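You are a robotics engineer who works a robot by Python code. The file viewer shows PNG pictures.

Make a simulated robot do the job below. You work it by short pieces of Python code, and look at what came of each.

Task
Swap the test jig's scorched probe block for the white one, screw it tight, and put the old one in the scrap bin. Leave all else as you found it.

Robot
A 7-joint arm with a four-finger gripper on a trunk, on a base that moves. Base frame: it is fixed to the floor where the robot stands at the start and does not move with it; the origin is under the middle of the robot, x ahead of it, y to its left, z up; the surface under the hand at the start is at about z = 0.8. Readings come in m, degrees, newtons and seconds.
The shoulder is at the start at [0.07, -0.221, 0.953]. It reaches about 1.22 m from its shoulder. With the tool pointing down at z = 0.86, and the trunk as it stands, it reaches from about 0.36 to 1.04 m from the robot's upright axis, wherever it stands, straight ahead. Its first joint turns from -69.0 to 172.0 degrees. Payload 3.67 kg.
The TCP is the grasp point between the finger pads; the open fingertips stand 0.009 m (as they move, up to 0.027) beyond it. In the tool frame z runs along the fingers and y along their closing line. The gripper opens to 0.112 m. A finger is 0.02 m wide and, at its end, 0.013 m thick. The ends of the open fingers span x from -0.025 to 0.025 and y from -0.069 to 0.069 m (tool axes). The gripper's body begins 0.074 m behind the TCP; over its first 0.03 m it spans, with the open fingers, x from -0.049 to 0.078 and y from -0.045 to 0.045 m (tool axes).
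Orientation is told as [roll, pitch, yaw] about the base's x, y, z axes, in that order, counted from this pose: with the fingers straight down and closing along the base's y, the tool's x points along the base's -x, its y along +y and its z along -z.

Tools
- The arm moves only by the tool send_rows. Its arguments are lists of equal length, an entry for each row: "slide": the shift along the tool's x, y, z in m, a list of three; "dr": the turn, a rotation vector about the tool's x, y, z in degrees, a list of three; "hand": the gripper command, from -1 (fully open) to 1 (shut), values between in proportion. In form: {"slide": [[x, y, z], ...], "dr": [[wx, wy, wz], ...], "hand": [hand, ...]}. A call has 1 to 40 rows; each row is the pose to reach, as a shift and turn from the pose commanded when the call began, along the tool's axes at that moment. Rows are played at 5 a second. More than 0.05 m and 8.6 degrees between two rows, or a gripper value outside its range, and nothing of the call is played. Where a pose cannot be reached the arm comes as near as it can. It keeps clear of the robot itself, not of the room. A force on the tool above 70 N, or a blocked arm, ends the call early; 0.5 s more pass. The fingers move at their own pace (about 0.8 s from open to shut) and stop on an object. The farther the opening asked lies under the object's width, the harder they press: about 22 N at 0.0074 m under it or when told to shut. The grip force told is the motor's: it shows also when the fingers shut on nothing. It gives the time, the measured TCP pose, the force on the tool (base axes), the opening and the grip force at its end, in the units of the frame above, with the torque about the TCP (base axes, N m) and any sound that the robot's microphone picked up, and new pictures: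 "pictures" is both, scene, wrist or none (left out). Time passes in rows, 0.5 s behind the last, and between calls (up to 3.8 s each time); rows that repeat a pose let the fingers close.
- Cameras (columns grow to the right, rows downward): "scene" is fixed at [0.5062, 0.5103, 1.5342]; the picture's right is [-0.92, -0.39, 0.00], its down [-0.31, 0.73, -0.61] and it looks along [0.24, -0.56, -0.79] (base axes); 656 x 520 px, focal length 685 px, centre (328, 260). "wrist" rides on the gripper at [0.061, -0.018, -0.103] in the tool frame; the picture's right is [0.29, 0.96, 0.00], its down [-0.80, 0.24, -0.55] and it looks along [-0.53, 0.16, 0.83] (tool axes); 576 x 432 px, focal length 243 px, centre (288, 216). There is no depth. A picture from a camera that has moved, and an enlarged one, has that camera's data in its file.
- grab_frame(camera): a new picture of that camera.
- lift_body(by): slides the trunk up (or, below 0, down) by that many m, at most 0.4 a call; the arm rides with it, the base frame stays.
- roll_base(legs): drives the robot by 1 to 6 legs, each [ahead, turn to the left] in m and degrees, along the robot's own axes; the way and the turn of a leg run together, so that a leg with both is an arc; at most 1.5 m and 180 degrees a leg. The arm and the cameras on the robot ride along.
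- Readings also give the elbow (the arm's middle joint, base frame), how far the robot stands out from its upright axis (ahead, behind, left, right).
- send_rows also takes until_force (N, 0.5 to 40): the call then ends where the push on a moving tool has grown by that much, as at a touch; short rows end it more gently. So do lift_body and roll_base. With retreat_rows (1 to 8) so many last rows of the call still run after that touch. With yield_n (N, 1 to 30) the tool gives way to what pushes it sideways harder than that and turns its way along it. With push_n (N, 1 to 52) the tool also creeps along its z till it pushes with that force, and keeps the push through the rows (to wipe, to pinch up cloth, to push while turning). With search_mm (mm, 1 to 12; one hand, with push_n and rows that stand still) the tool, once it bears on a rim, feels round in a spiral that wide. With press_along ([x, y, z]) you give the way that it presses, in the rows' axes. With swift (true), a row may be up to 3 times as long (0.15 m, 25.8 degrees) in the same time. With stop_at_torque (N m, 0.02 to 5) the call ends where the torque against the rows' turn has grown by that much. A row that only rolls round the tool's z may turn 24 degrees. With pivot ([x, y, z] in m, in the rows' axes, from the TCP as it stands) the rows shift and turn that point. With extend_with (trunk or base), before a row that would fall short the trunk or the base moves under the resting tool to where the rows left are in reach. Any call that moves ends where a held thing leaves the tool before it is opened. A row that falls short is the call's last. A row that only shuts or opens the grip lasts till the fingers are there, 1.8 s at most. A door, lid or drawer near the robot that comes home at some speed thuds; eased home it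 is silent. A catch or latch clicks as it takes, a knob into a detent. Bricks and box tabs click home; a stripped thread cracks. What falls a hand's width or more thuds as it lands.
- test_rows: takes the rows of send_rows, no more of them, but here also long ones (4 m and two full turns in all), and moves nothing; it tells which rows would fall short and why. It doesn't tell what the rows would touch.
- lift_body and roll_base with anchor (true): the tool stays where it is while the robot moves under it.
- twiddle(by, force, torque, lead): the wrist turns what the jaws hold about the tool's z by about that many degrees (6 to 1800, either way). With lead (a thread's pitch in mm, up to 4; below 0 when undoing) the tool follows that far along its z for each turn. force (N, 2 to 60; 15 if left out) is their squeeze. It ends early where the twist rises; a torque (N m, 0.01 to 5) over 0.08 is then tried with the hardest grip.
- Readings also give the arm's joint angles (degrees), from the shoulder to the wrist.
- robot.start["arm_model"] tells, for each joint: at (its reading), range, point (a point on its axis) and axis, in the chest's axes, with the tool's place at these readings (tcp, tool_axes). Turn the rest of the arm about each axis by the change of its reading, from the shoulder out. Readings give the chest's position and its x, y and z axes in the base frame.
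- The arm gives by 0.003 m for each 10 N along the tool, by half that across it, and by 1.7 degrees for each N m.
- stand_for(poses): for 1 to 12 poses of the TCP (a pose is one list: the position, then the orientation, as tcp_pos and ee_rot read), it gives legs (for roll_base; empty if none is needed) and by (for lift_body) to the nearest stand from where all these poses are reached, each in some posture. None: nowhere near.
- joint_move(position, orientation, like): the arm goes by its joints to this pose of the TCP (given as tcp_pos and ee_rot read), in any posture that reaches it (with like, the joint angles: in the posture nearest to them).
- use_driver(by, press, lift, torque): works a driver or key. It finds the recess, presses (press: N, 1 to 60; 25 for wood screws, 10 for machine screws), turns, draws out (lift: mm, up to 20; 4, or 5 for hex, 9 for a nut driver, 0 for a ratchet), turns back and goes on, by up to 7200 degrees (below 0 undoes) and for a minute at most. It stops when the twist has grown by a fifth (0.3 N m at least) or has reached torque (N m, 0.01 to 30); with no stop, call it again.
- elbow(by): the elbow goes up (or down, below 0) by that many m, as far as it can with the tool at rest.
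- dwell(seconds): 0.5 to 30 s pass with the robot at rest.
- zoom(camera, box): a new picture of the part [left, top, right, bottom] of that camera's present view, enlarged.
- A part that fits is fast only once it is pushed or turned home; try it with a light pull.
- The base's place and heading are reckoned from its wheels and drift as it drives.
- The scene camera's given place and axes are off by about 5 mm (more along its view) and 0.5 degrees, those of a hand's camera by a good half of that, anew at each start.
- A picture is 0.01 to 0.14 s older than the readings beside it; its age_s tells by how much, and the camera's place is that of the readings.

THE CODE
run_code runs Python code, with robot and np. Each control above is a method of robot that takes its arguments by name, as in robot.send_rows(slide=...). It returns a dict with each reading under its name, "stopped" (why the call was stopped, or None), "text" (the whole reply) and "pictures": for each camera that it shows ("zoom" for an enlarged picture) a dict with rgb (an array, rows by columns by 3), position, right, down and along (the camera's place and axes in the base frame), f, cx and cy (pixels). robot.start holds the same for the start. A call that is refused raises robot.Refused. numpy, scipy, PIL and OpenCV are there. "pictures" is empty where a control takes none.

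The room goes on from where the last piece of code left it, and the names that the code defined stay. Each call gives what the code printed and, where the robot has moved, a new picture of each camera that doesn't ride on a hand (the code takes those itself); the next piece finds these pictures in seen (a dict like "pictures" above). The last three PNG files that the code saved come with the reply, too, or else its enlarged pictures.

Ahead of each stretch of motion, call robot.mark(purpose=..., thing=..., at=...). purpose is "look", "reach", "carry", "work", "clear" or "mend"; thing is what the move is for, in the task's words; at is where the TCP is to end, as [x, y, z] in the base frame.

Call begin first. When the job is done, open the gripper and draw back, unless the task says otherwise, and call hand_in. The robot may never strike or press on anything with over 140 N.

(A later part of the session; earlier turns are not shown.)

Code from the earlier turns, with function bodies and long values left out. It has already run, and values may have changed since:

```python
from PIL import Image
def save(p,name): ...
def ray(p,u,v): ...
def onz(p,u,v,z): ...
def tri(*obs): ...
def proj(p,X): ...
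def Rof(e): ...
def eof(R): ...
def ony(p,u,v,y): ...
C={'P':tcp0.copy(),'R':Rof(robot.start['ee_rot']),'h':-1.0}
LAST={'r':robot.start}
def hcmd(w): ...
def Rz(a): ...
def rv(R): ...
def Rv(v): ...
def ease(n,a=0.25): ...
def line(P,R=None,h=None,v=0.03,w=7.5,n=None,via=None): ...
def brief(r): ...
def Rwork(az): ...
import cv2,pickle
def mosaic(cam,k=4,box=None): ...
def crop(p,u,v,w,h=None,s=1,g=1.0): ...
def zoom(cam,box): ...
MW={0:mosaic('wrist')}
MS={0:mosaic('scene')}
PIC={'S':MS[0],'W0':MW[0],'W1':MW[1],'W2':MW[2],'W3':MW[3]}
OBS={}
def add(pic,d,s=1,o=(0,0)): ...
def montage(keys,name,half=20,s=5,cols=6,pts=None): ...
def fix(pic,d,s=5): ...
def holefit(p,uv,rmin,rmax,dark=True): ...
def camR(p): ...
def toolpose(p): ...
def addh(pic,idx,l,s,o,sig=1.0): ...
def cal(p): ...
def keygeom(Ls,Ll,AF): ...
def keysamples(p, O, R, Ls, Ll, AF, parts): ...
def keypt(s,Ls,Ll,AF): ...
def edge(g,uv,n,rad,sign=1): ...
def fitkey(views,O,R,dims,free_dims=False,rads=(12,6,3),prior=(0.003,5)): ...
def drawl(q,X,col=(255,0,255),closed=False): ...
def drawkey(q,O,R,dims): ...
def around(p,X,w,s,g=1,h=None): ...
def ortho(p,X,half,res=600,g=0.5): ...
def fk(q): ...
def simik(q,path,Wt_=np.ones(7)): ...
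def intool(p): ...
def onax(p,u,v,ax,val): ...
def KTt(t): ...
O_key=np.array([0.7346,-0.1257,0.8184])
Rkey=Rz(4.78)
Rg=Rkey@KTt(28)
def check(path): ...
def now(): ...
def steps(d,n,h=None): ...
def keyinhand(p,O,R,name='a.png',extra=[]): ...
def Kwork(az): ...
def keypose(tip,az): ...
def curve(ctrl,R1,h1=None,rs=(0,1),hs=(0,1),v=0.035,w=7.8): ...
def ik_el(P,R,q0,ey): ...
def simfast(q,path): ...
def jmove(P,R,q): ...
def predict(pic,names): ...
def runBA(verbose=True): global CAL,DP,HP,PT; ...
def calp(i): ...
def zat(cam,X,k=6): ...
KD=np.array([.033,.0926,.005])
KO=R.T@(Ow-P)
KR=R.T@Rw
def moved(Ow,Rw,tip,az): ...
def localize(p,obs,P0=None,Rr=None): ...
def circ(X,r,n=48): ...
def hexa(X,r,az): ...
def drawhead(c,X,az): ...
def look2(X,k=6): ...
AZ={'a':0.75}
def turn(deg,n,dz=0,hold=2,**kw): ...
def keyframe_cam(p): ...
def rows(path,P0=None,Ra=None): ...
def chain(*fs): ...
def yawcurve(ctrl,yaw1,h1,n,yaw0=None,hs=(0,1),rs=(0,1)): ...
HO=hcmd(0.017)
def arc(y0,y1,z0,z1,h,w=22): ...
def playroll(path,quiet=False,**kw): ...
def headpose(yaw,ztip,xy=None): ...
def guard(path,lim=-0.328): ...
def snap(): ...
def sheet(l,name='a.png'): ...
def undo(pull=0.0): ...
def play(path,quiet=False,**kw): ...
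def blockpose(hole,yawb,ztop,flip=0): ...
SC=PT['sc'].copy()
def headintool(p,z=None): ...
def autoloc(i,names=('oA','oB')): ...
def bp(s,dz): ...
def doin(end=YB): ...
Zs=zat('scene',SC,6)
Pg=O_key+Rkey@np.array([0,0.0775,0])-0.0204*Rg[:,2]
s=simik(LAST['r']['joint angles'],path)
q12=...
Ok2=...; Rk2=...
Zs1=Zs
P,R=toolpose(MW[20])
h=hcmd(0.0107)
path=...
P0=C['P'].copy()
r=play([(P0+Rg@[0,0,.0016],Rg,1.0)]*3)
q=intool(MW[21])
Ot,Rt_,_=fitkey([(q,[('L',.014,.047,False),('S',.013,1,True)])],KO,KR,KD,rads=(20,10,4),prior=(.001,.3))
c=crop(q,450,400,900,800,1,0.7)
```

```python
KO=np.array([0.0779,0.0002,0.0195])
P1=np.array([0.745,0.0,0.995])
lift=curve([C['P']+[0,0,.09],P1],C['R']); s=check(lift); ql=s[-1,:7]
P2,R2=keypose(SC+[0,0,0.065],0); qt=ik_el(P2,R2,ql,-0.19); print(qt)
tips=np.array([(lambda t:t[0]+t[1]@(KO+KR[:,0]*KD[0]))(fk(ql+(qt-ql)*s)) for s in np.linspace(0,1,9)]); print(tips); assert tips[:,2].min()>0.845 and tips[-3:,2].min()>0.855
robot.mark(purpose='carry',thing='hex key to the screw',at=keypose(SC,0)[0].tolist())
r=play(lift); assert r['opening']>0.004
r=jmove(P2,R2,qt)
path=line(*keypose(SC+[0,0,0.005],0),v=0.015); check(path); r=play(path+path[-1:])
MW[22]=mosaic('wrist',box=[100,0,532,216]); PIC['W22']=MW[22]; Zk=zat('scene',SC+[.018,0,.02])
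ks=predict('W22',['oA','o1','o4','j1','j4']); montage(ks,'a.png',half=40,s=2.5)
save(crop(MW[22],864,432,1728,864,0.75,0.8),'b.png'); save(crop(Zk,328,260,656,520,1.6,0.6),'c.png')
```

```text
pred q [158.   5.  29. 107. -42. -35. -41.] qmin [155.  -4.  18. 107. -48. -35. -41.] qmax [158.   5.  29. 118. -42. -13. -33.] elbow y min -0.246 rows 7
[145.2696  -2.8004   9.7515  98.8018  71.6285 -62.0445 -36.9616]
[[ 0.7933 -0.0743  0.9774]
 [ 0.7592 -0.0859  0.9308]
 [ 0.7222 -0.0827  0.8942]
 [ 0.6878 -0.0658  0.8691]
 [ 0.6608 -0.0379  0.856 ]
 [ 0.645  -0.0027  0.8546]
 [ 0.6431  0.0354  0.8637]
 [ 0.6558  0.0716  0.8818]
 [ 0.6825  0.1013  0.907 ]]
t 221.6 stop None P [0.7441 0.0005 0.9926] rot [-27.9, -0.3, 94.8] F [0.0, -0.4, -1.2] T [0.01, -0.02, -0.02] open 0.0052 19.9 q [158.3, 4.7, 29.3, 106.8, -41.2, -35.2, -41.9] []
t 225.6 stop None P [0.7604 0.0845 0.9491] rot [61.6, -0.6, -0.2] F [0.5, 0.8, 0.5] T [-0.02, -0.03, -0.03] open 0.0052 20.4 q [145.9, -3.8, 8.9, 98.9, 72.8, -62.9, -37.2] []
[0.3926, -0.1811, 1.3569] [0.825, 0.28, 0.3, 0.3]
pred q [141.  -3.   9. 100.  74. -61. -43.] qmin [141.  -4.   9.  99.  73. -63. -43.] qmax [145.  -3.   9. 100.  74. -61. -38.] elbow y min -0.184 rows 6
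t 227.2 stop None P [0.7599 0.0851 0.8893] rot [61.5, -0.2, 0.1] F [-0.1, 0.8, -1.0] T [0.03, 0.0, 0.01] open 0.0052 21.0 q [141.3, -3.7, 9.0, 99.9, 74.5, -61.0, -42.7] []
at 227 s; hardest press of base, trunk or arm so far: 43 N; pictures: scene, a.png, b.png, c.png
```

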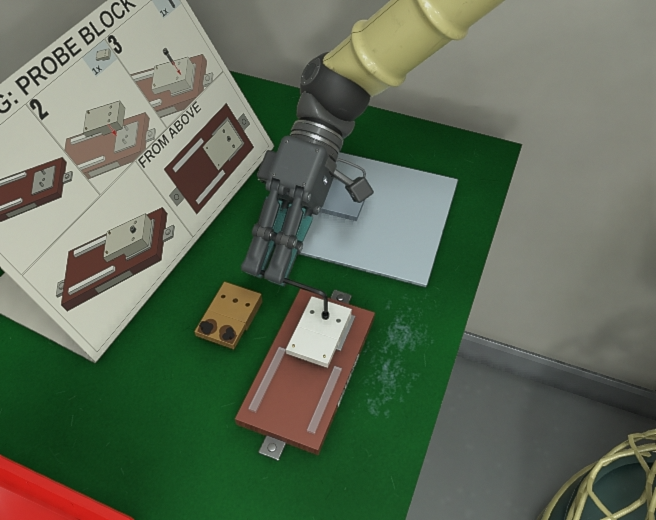

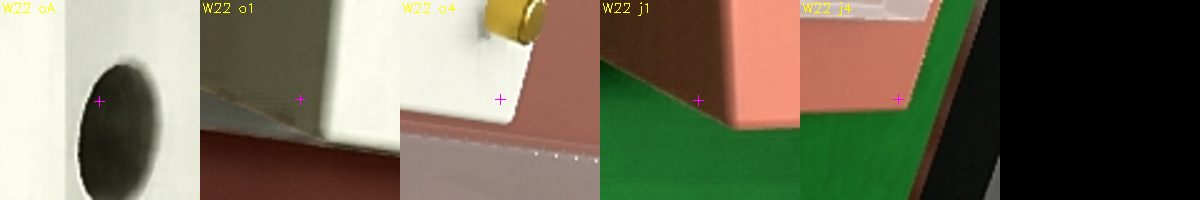

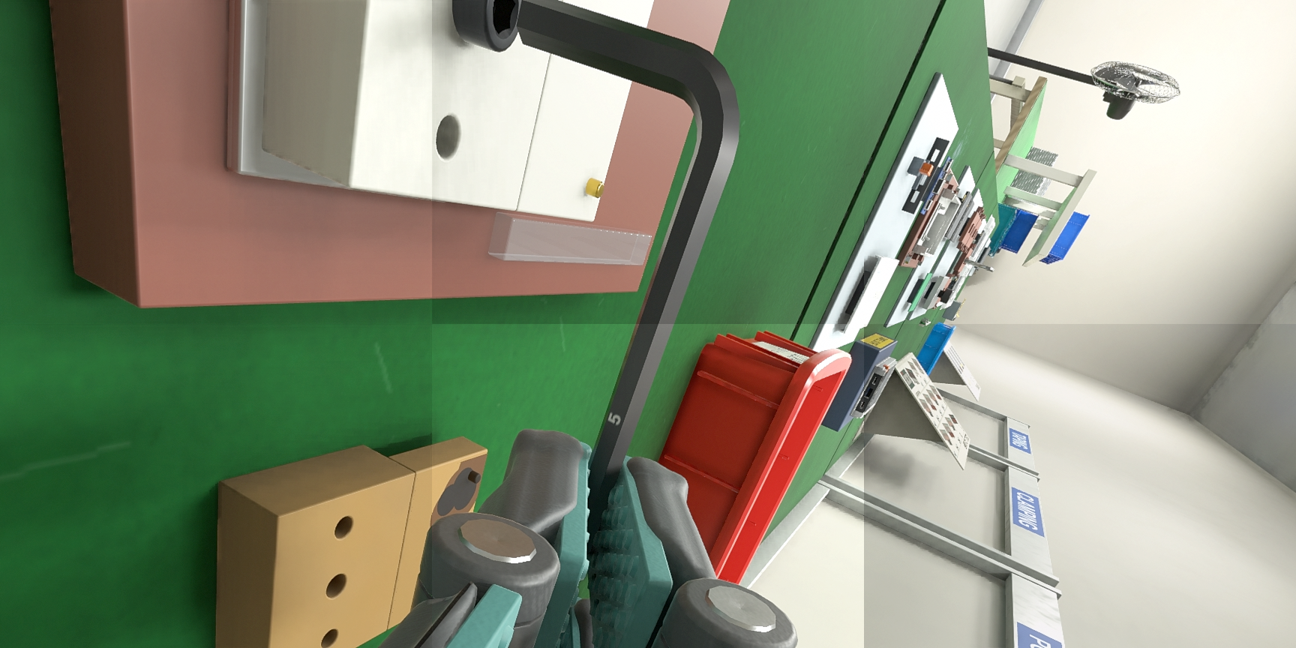

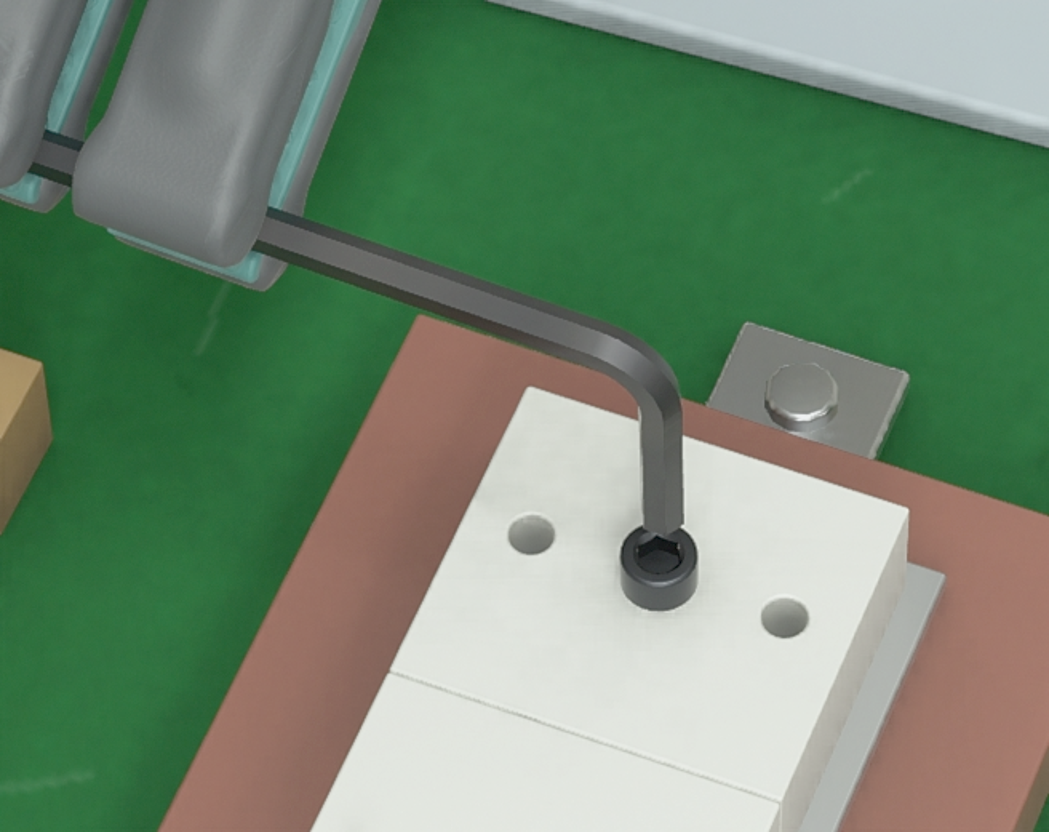

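```python
fix('W22',dict(oA=(21,35),o1=(24,43),o4=(11,26),j1=(35,30),j4=(8,10)),2.5)
q=localize(MW[22],[(PT[k[1]]+(np.array([.0004,-.0003,0]) if k[1][0]=='o' else 0),OBS[k]) for k in ks]); P,R=q['TP']; print(P-C['P'])
print('pred tip',P+R@(KO+KR[:,0]*KD[0])-SC)
kps=[('L',.014,.047,False),('S',.015,.028,False)]; kpw=[('L',.014,.047,False),('S',.013,.03,True)]
Ow,Rw,kd=fitkey([(q,kpw),(cal(Zk),kps)],P+R@KO,R@KR,KD,rads=(10,5,3),prior=(.001,.3))
print('key world',rv(Rw@Kwork(0).T),'tip-SC',Ow+Rw[:,0]*kd[0]-SC); print('in hand',R.T@(Ow-P),rv(KTt(30)@R.T@Rw))
def drawhead(c,X,az): drawl(c,circ(X,.0048),(0,255,255),True); drawl(c,circ(X-[0,0,.0057],.0048),(0,255,255),True); drawl(c,hexa(X,.003,az),(255,255,0),True)
c=around(q,SC,240,3.5,0.6); drawkey(c,Ow,Rw,kd); drawhead(c,SC,0); save(c,'a.png')
c=around(cal(Zk),SC+[0,0,.005],130,6,0.6); drawkey(c,Ow,Rw,kd); drawhead(c,SC,0); save(c,'b.png')
```

```text
loc [-0.0008 -0.0008 -0.0012  0.0324  0.0113 -0.024 ] [-0.5  1.2  0.1 -0.6  0.2 -0.5 -0.3 -0.6  0.5  0.4]
[ 0.     -0.0011  0.0003]
pred tip [ 0.     -0.0011  0.0052]
n 99 med 0.2429153115112445 sd [0.     0.0001 0.     0.1092 0.2105 0.0565 0.     0.     0.    ]
key world [-0.9704 -0.0168  0.034 ] tip-SC [ 0.0003 -0.0018  0.0055]
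in hand [0.0776 0.0004 0.0192] [-0.0088 -2.4746 -0.2309]
at 227 s; hardest press of base, trunk or arm so far: 43 N; pictures: a.png, b.png
```

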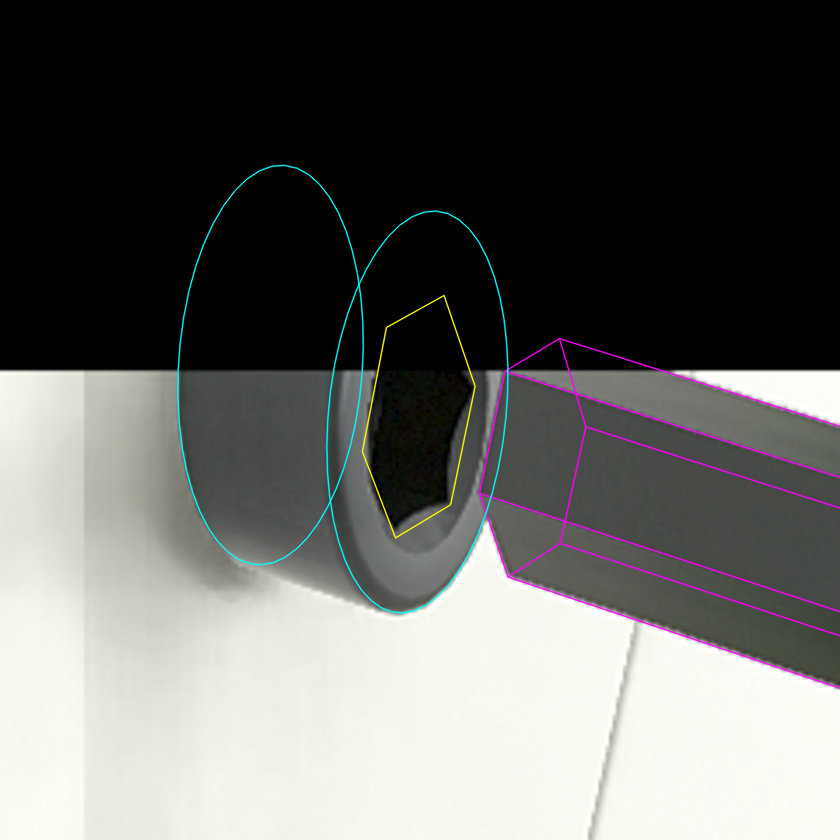

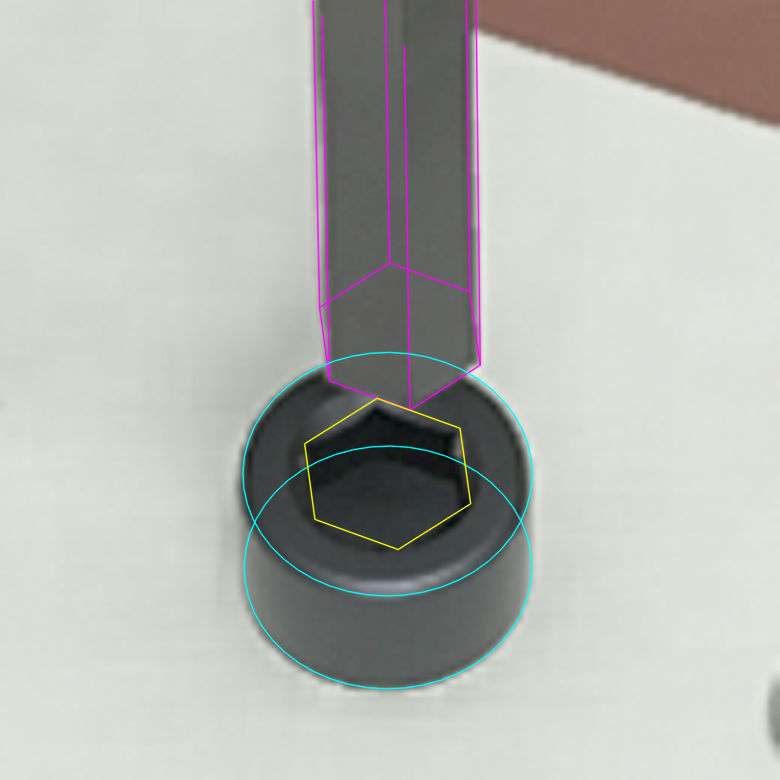

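```python
KO=R.T@(Ow-P); KR=R.T@Rw; C['P']=P.copy()
Pn,Rn=moved(Ow,Rw,SC+[0,-.0001,.002],0.0)
robot.mark(purpose='work',thing='screw: set the key in its socket',at=(Pn-[0,0,.0057]).tolist())
path=line(Pn,Rn,n=3)+[(Pn-[0,0,0.00072*(i+1)],Rn,1) for i in range(8)]
r=play(path+[path[-1]]*2,until_force=3.5); print(C['P']-Pn)
a,b=look2(SC)
```

```text
t 229.7 stop stopped in row 10: the force on the tool changed by as much as was asked; the commanded pose now lies on the row's line, as far along as the tool got P [0.7597 0.084  0.8825] rot [62.3, -0.2, -0.1] F [0.1, 0.4, 0.1] T [0.0, -0.02, 0.03] open 0.0052 20.6 q [140.4, -3.0, 9.5, 100.1, 75.0, -60.7, -44.0] []
[ 0.      0.     -0.0033]
at 230 s; hardest press of base, trunk or arm so far: 43 N; pictures: scene, a.png
```

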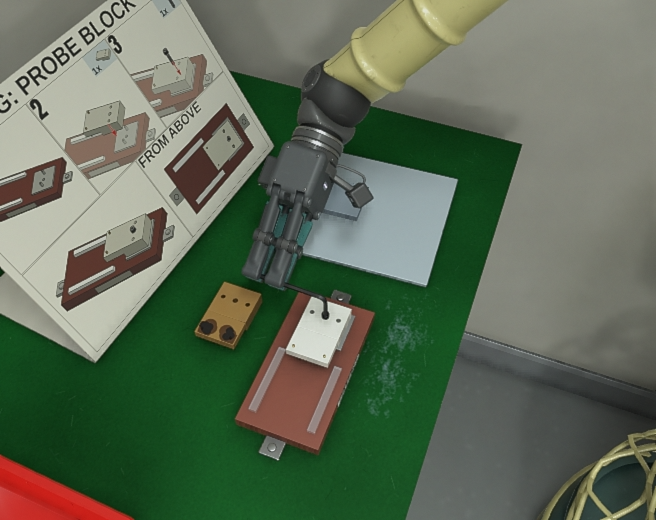

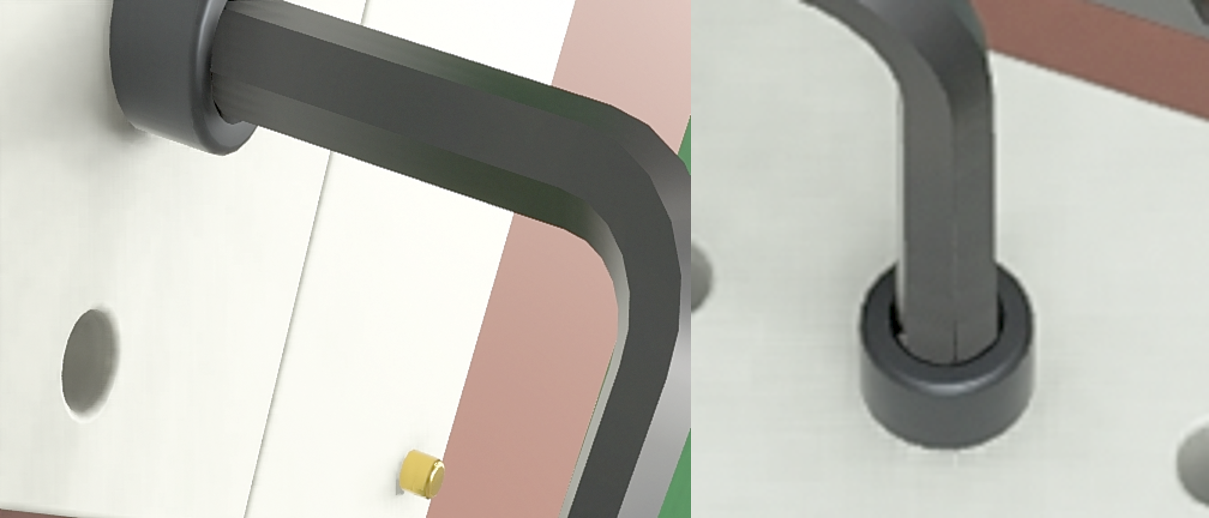

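```python
def headfit(c,X0,angs):
    # silhouette fit of the head's near side, in whatever frame c is given
    pass
def trackloc(i,ref=22):
    # localise wrist picture i by matching patches of the reference picture
    q0=cal(MW[i]); ob=[]; g=lambda p:cv2.cvtColor(np.asarray(p['rgb']),cv2.COLOR_RGB2GRAY).astype(np.float32)
    A,B=g(MW[ref]),g(MW[i])
    for n in['oA','o1','o4','j1','j4']:
        X=PT[n]+(np.array([.0004,-.0003,0]) if n[0]=='o' else 0); u0=OBS[('W%d'%ref,n)]; u1=proj(q0,X)
        T=cv2.getRectSubPix(A,(61,61),tuple(map(float,u0-.5))); S_=cv2.getRectSubPix(B,(121,121),tuple(map(float,u1-.5)))
        m=cv2.resize(cv2.matchTemplate(S_,T,cv2.TM_CCOEFF_NORMED),None,fx=4,fy=4,interpolation=cv2.INTER_CUBIC); _,mx,_,l=cv2.minMaxLoc(m)
        if mx>0.8: ob.append((X,u1+(np.array(l)+.5)/4-.5-30))
    return localize(MW[i],ob)
def measurekey(i,az):
    global Zk
    MW[i]=mosaic('wrist',box=[100,0,532,216]); Zk=zat('scene',SC+[.018,0,.02]); q=trackloc(i); P,R=q['TP']
    Ow,Rw,kd=fitkey([(q,[('L',.014,.047,False),('S',.013,.026,False)]),(cal(Zk),[('L',.014,.047,False),('S',.014,.024,False)])],P+R@KO,R@KR,KD,rads=(10,5,3),prior=(.001,.4))
    print('key world',rv(Rw@Kwork(az).T),'tip-SC',Ow+Rw[:,0]*kd[0]-SC); print('in hand',R.T@(Ow-P),rv(KTt(30)@R.T@Rw),'P-C',P-C['P'])
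    c=around(q,SC+[0,0,.003],240,2.5,0.6); drawkey(c,Ow,Rw,kd); drawhead(c,SC,az); d=around(cal(Zk),SC+[0,0,.005],120,5,0.6); drawkey(d,Ow,Rw,kd); drawhead(d,SC,az)
    Image.fromarray(np.hstack([c['rgb'],d['rgb']])).save('a.png'); return Ow,Rw,P,R
Ow,Rw,P,R=measurekey(23,0)
save(crop(zat('wrist',SC+[0,0,.008],6),170,80,200,160,5,0.45),'b.png')
```

```text
loc [-0.0005 -0.0003 -0.0005  0.3751  0.0127  0.2191] [-1.7  1.4  0.4  0.5 -3.8 -0.3 -0.2 -1.4  8.9 -1. ]
n 100 med 0.45547933761800413 sd [0.     0.0001 0.0001 0.1054 0.1709 0.0912 0.     0.     0.    ]
key world [ 0.3935  0.6537 -0.0559] tip-SC [-0.0004  0.0004 -0.0009]
in hand [0.0775 0.0012 0.0199] [ 0.2563 -2.4665 -0.9887] P-C [-0.0001 -0.0006  0.    ]
at 230 s; hardest press of base, trunk or arm so far: 43 N; pictures: a.png, b.png
```

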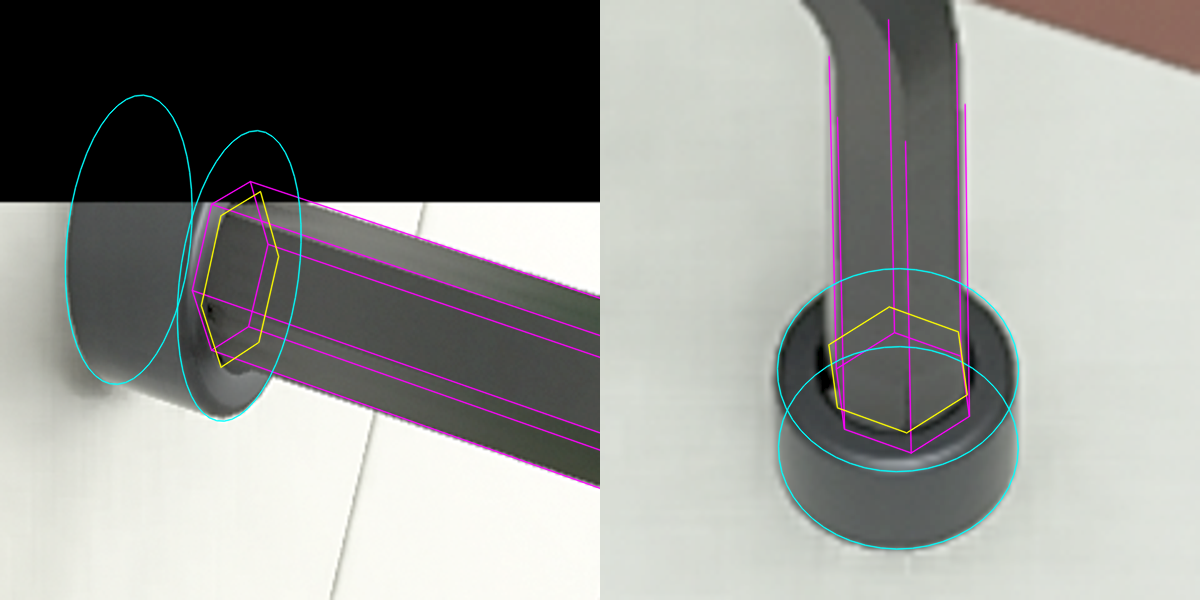

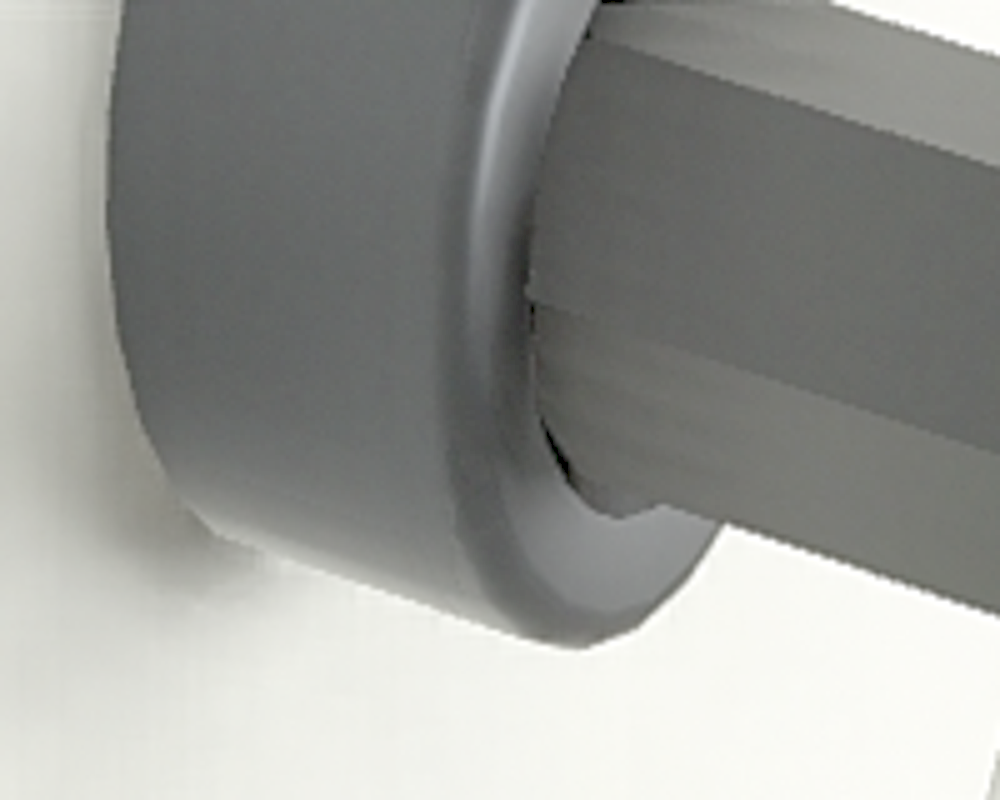

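```python
P0=C['P'].copy()
path=[(P0+[0.0001,.0003,.0004],Rn,1),(P0+[0.0001,.00055,.0004],Rn,1)]+[(P0+[0.0001,.00055,.0004-0.0006*(i+1)],Rn,1) for i in range(6)]
r=play(path+[path[-1]]*2,until_force=3.5); print(C['P']-P0)
a,b=look2(SC)
m=mosaic('wrist',k=6,box=[240,0,432,144]); q=keyframe_cam(m)
c=around(q,np.array([0,0,.004]),330,2.7,0.45,260); drawkey(c,np.array([0,0,KD[0]]),Kwork(0),KD); drawhead(c,np.array([0,0,.0036]),0); save(c,'b.png')
```

```text
t 232.1 stop stopped in row 9: the force on the tool changed by as much as was asked; the commanded pose now lies on the row's line, as far along as the tool got P [0.7594 0.0861 0.8795] rot [62.3, -0.1, -0.1] F [1.1, 0.2, 0.2] T [0.01, 0.01, 0.04] open 0.0052 20.4 q [140.2, -3.0, 9.6, 100.0, 74.9, -60.6, -44.0] []
[ 0.0001  0.0005 -0.003 ]
n 46 med 0.08914054316525223 sd [0.     0.0001 0.0003 0.2048 0.561  0.0753 0.     0.     0.    ]
key in hand change [-0.0001  0.     -0.0005] [-0.0427 -0.527  -0.108 ]
at 232 s; hardest press of base, trunk or arm so far: 43 N; pictures: scene, a.png, b.png
```

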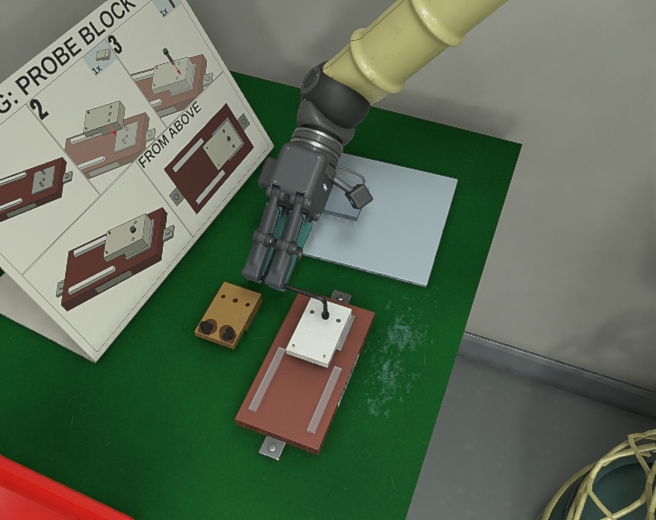

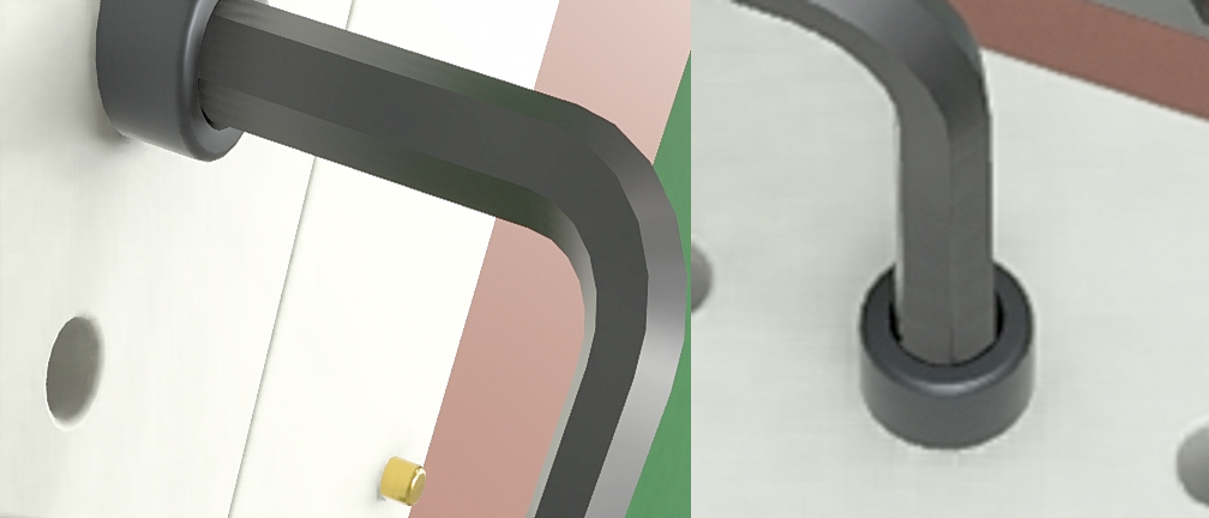

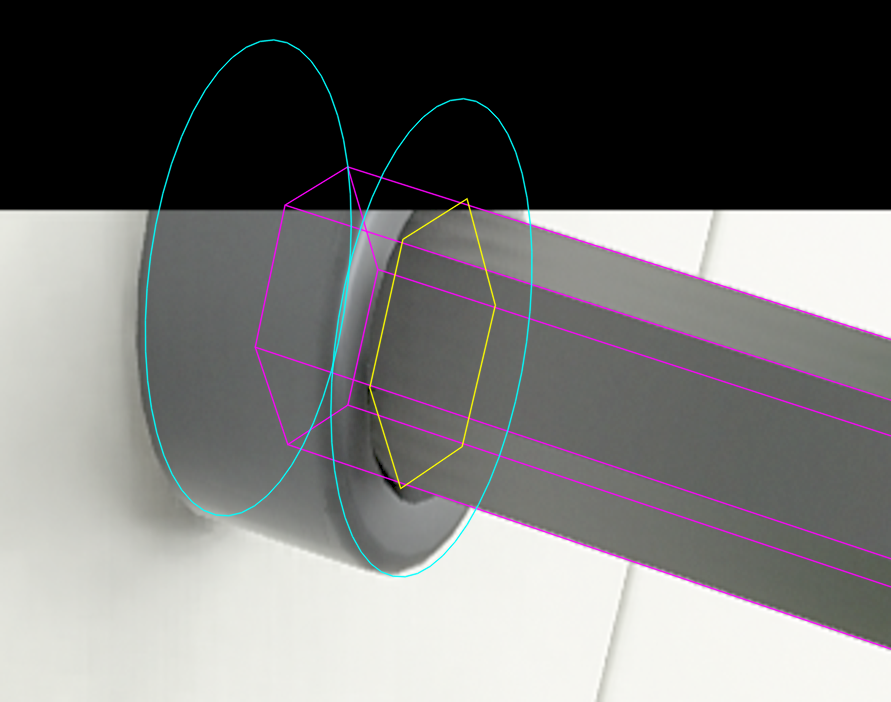

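```python
AX=C['P']+C['R']@(KO+KR[:,0]*KD[0]); print(AX-SC); AX[2]+=0.002; AZ['a']=0.0
robot.mark(purpose='work',thing='screw: tighten it with the key',at=keypose(SC-[0,0,.0035],-15)[0].tolist())
r=turn(-20,20,dz=-0.0003,hold=0,stop_at_torque=0.25); print(r['text'])
a,b=look2(SC)
```

```text
[ 0.0001  0.0005 -0.0042]
t 237.7 stop None P [0.7509 0.0617 0.8797] rot [62.3, -0.3, -19.8] F [2.5, 1.4, 0.2] T [-0.04, -0.09, 0.11] open 0.0052 20.8 q [145.6, -0.6, 11.0, 111.8, 94.5, -46.4, -52.0] []
az -20.0 F(e,t,z) [1.8704 2.1706 0.2   ] T at screw(e,t,z) [-0.0965 -0.039   0.3059]
time_s: 237.7
tcp_pos: [0.7509, 0.0617, 0.8797]
ee_rot: [62.3, -0.3, -19.8]
ft_force: [2.5, 1.4, 0.2]
wrist_torque: [-0.04, -0.09, 0.11]
opening: 0.0052
grip_force: 20.8
joint angles: [145.6, -0.6, 11.0, 111.8, 94.5, -46.4, -52.0]
elbow: [0.3915, -0.2104, 1.3558]
joints allow a turn about the tool's z of: [220.0, -120.0]
trunk travel left (down, up): [-0.397, 0.443]
robot x, y, heading: [-0.0032, 0.002, -0.1]
stands out: [0.784, 0.28, 0.3, 0.3]
chest position: [-0.0001, -0.0006, 0.9489]
chest axes: [[1.0, 0.0, -0.0004], [0.0, 1.0, 0.0001], [0.0004, -0.0001, 1.0]]
hardest press of base, trunk or arm so far: 43 N
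at 238 s; hardest press of base, trunk or arm so far: 43 N; pictures: scene, a.png
```

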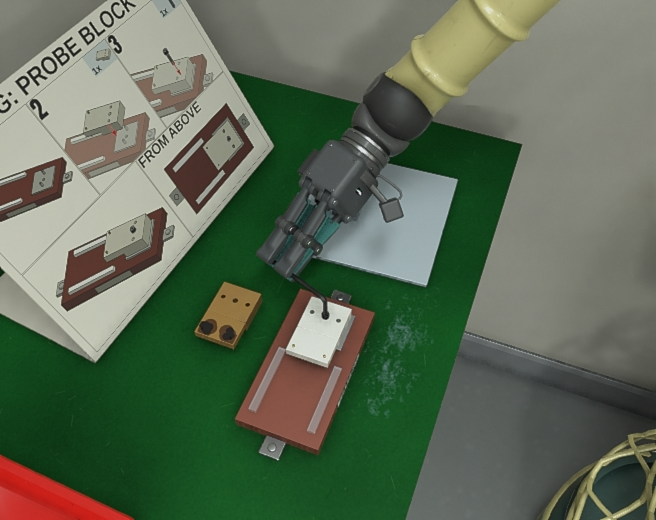

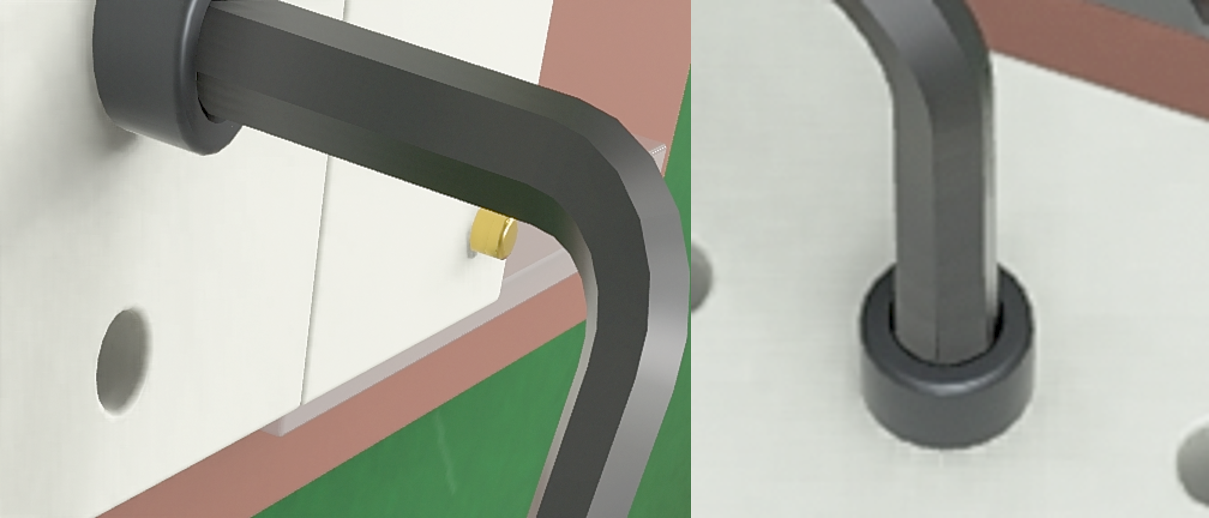

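```python
def avg(cam,box,n=8):
    ps=[zoom(cam,box) for i in range(n)]; q=dict(ps[0]); q['rgb']=np.mean([np.asarray(p['rgb']).astype(float) for p in ps],0); return q
def stretch(q,u,v,w,h,s,hi=90):
    a=q['rgb'][max(0,int(v-h/2)):int(v+h/2),int(u-w/2):int(u+w/2)]; a=np.clip(a/hi,0,1)**0.7*255; return Image.fromarray(a.astype(np.uint8)).resize((int(a.shape[1]*s),int(a.shape[0]*s)),Image.BICUBIC)
qa=avg('wrist',[240,0,336,72]); stretch(qa,250,70,180,140,6).save('a.png')
qb=avg('scene',[325-54.6,315-43.3,325+54.6,315+43.3]); stretch(qb,328,255,70,70,12).save('b.png')
```

```text
at 238 s; hardest press of base, trunk or arm so far: 43 N; pictures: a.png, b.png
```

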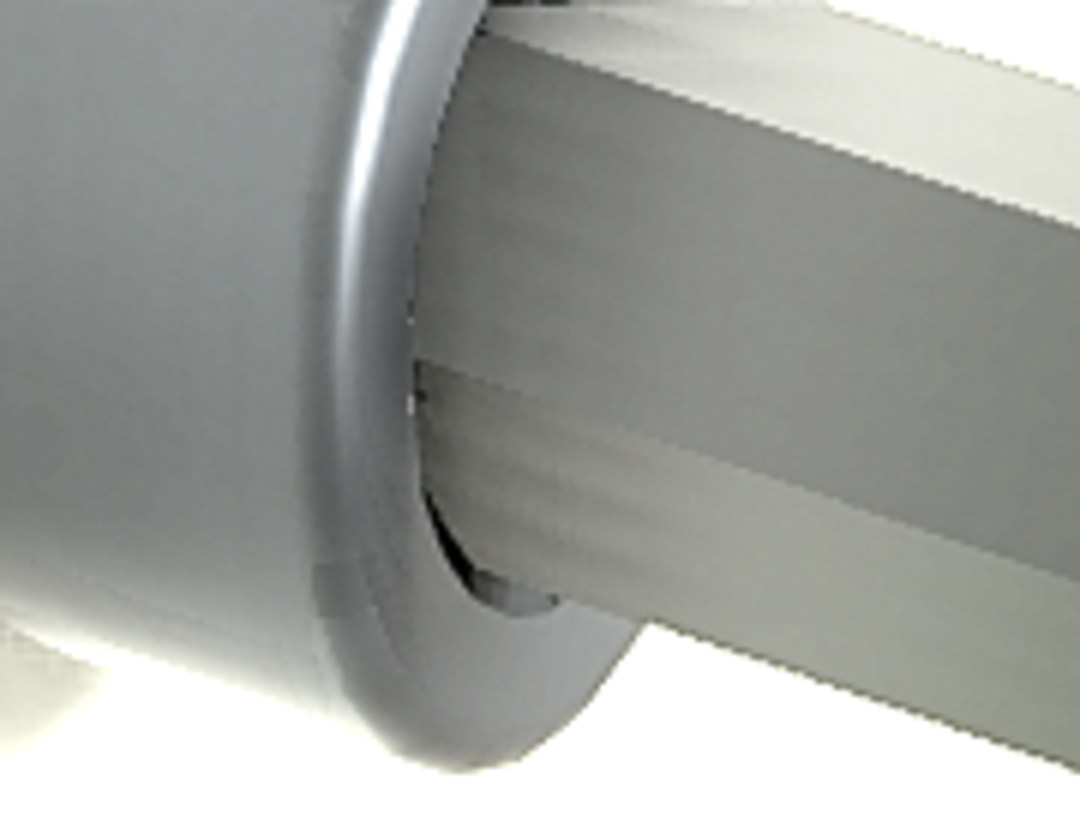

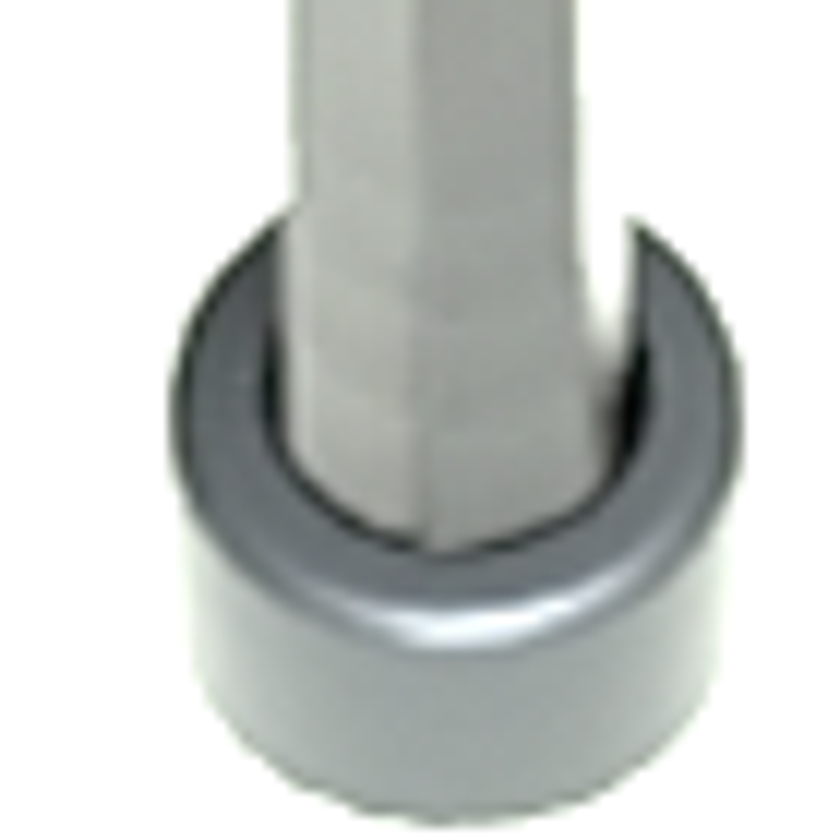

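```python
r=turn(-8,6,hold=3,stop_at_torque=0.3); print(r['text'])
a,b=look2(SC)
```

```text
t 239.5 stop None P [0.7438 0.0521 0.8798] rot [62.4, -0.5, -28.0] F [5.7, 3.8, 0.3] T [-0.06, -0.2, -0.09] open 0.0052 20.8 q [147.9, -1.3, 11.2, 116.4, 106.7, -42.9, -58.1] ['mean force: [4.89, 4.07, 1.49]']
az -28.0 F(e,t,z) [2.4069 5.8893 1.49  ] T at screw(e,t,z) [-0.2178 -0.2236  0.4023]
time_s: 239.5
tcp_pos: [0.7438, 0.0521, 0.8798]
ee_rot: [62.4, -0.5, -28.0]
ft_force: [5.7, 3.8, 0.3]
mean force: [4.89, 4.07, 1.49]
wrist_torque: [-0.06, -0.2, -0.09]
opening: 0.0052
grip_force: 20.8
joint angles: [147.9, -1.3, 11.2, 116.4, 106.7, -42.9, -58.1]
elbow: [0.3771, -0.2044, 1.3689]
joints allow a turn about the tool's z of: [310.0, -80.0]
trunk travel left (down, up): [-0.397, 0.443]
robot x, y, heading: [-0.0032, 0.002, -0.1]
stands out: [0.78, 0.28, 0.3, 0.3]
chest position: [0.0, -0.0008, 0.9502]
chest axes: [[1.0, 0.0, -0.0004], [0.0, 1.0, -0.0001], [0.0004, 0.0001, 1.0]]
hardest press of base, trunk or arm so far: 43 N
at 240 s; hardest press of base, trunk or arm so far: 43 N; pictures: scene, a.png
```

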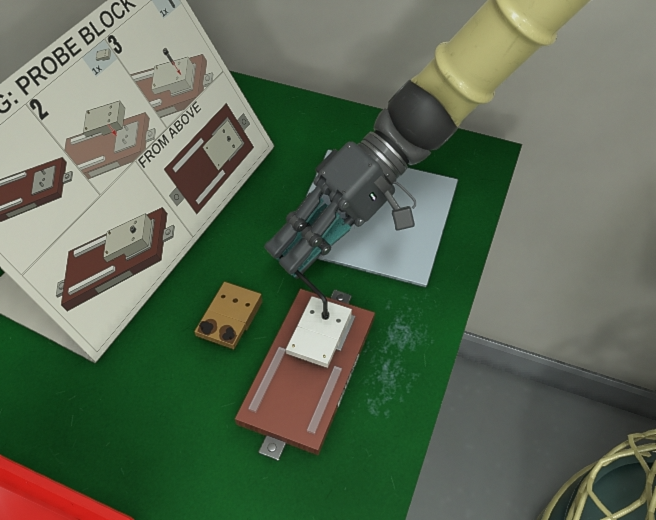

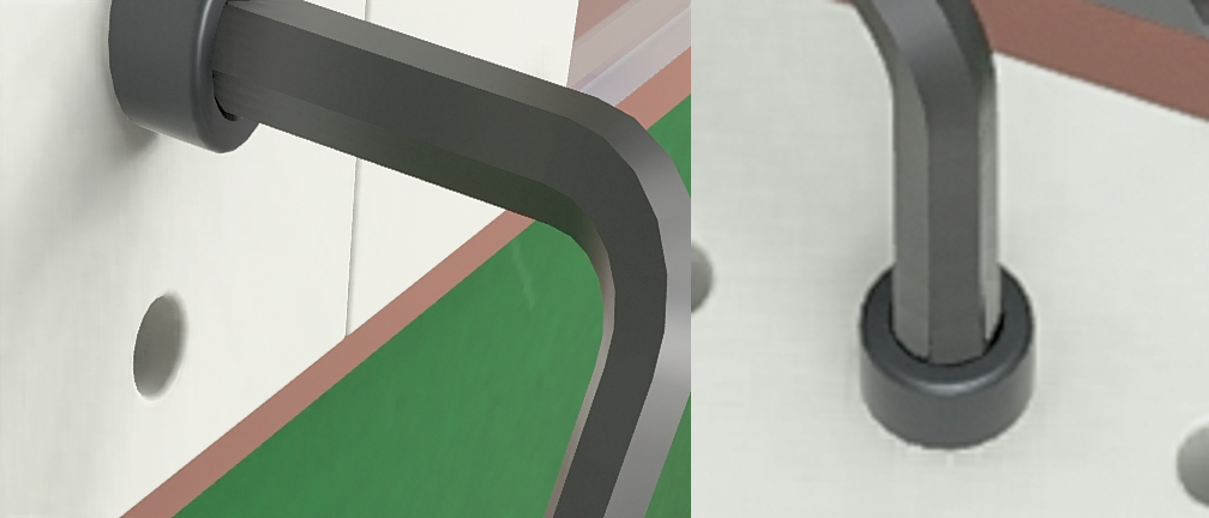

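```python
P0,Ra=C['P'].copy(),C['R'].copy(); check([(AX+Rz(-a)@(P0-AX),Rz(-a)@Ra,1) for a in range(2,22,2)])
r=turn(-20,12,hold=3,until_force=9); print(r['text'])
a,b=look2(SC)
m=mosaic('wrist',k=6,box=[240,0,432,144]); q=keyframe_cam(m)
c=around(q,np.array([0,0,.004]),330,2.7,0.45,260); drawkey(c,np.array([0,0,KD[0]]),Kwork(0),KD); drawhead(c,np.array([0,0,.0036]),0); save(c,'b.png')
```

```text
pred q [154. -10.  10. 126. 138. -43. -67.] qmin [148. -10.  10. 117. 110. -43. -67.] qmax [154.  -1.  11. 126. 138. -42. -60.] elbow y min -0.202 rows 10
t 242.7 stop None P [0.7235 0.0335 0.8802] rot [62.6, -0.7, -48.0] F [5.1, 2.5, 1.8] T [0.06, -0.08, 0.04] open 0.0052 20.8 q [154.0, -10.1, 10.2, 125.7, 138.2, -42.7, -67.0] ['mean force: [7.88, 2.26, 1.61]']
az -48.0 F(e,t,z) [3.5932 7.3682 1.61  ] T at screw(e,t,z) [-0.2234  0.0107  0.6709]
time_s: 242.7
tcp_pos: [0.7235, 0.0335, 0.8802]
ee_rot: [62.6, -0.7, -48.0]
ft_force: [5.1, 2.5, 1.8]
mean force: [7.88, 2.26, 1.61]
wrist_torque: [0.06, -0.08, 0.04]
opening: 0.0052
grip_force: 20.8
joint angles: [154.0, -10.1, 10.2, 125.7, 138.2, -42.7, -67.0]
elbow: [0.3264, -0.1266, 1.3895]
joints allow a turn about the tool's z of: [280.0, -10.0]
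trunk travel left (down, up): [-0.397, 0.443]
robot x, y, heading: [-0.0032, 0.002, -0.1]
stands out: [0.762, 0.28, 0.3, 0.3]
chest position: [0.0, -0.0008, 0.9502]
chest axes: [[1.0, 0.0, -0.0004], [0.0, 1.0, 0.0001], [0.0004, -0.0001, 1.0]]
hardest press of base, trunk or arm so far: 43 N
n 44 med 0.16918983072574545 sd [0.0001 0.0001 0.0006 0.4269 0.5637 0.1419 0.     0.     0.    ]
key in hand change [-0.     -0.0003 -0.0022] [-1.0671 -0.5758 -0.3712]
at 243 s; hardest press of base, trunk or arm so far: 43 N; pictures: scene, a.png, b.png
```

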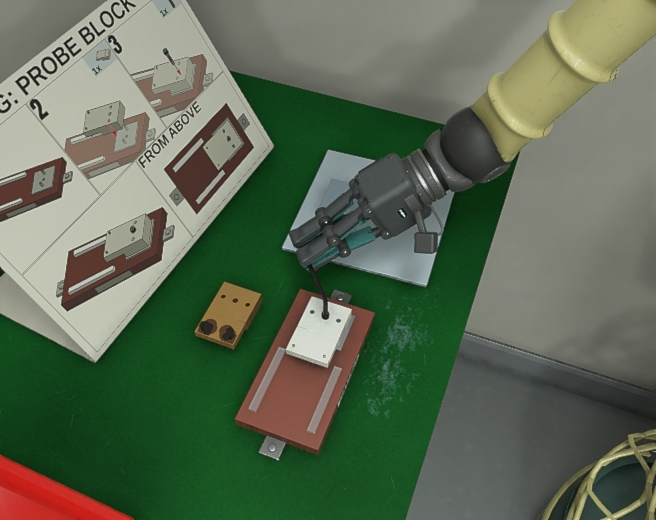

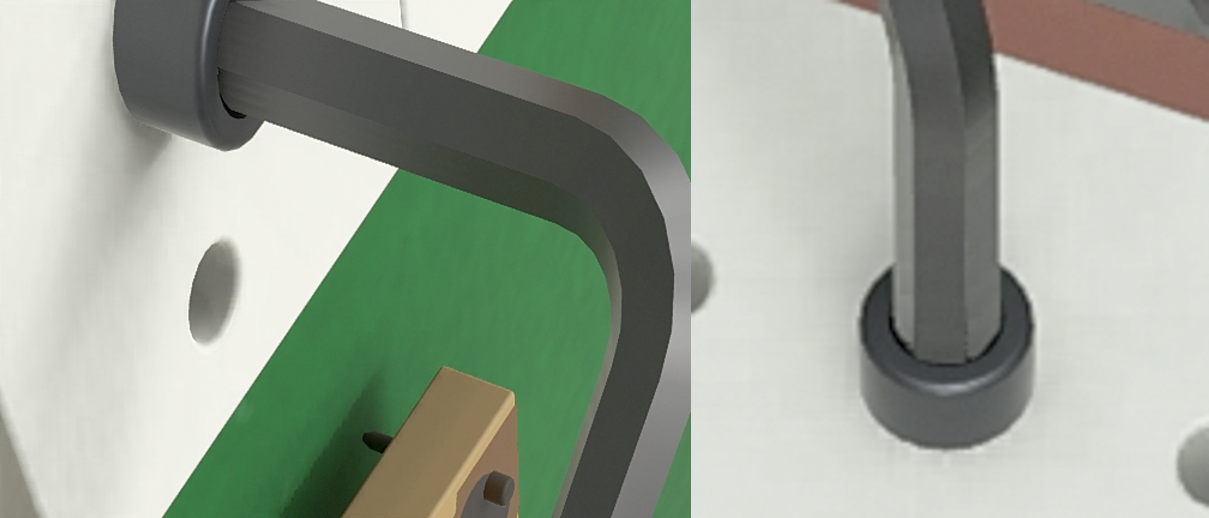

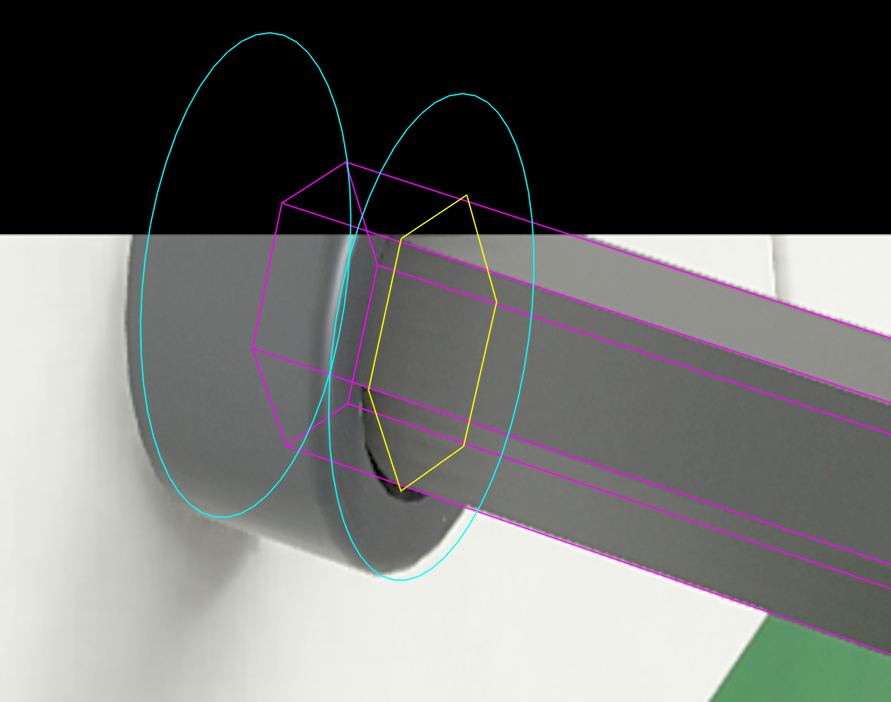

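```python
r=turn(-5,4,hold=3,until_force=6); print([l for l in r['text'].split('\n') if ':' not in l or 'heard' in l or 'sound' in l]); F=np.array(r['mean force'])
robot.mark(purpose='clear',thing='hex key out of the screw',at=(C['P']+[0,0,.03]).tolist())
P0,Ra=C['P'].copy(),C['R'].copy(); e=Rz(AZ['a'])[:,0]
P1=AX+Rz(1.8)@(P0-AX)+e*np.clip(F@e*0.00015,-.0007,.0007); R1=Rz(1.8)@Ra
r=play([(P1,R1,1)]*2+[(P1+[0,0,z],R1,1) for z in(.001,.003,.006,.011,.016,.021,.026,.03)],until_force=14)
Zs=zat('scene',SC); Image.fromarray(np.hstack([ortho(cal(Zs1),SC,.006,600),ortho(cal(Zs),SC,.006,600)])).save('b.png')
MW[24]=mosaic('wrist',box=[216,0,504,216]); Zk=zat('scene',SC+[0.012,-0.015,.045]); save(Zk,'c.png'); save(crop(MW[24],450,400,900,800,1,0.7),'a.png')
```

```text
t 244.3 stop None P [0.7182 0.0317 0.8793] rot [62.8, -0.8, -52.7] F [6.3, 2.3, 2.0] T [-0.05, -0.13, 0.15] open 0.0052 20.7 q [155.6, -13.4, 10.2, 127.5, 145.3, -43.4, -67.3] ['mean force: [6.53, 2.24, 1.99]']
az -53.0 F(e,t,z) [2.1409 6.5632 1.99  ] T at screw(e,t,z) [-0.2135 -0.1875  0.6877]
[]
t 246.3 stop stopped in row 7: the force on the tool changed by as much as was asked; the commanded pose now lies on the row's line, as far along as the tool got P [0.7189 0.0305 0.8827] rot [62.0, -1.3, -50.8] F [-0.1, 0.0, -4.5] T [-0.3, -0.03, 0.3] open 0.0057 20.5 q [155.7, -12.4, 10.1, 126.9, 142.0, -42.1, -66.7] []
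at 246 s; hardest press of base, trunk or arm so far: 43 N; pictures: scene, b.png, c.png, a.png
```

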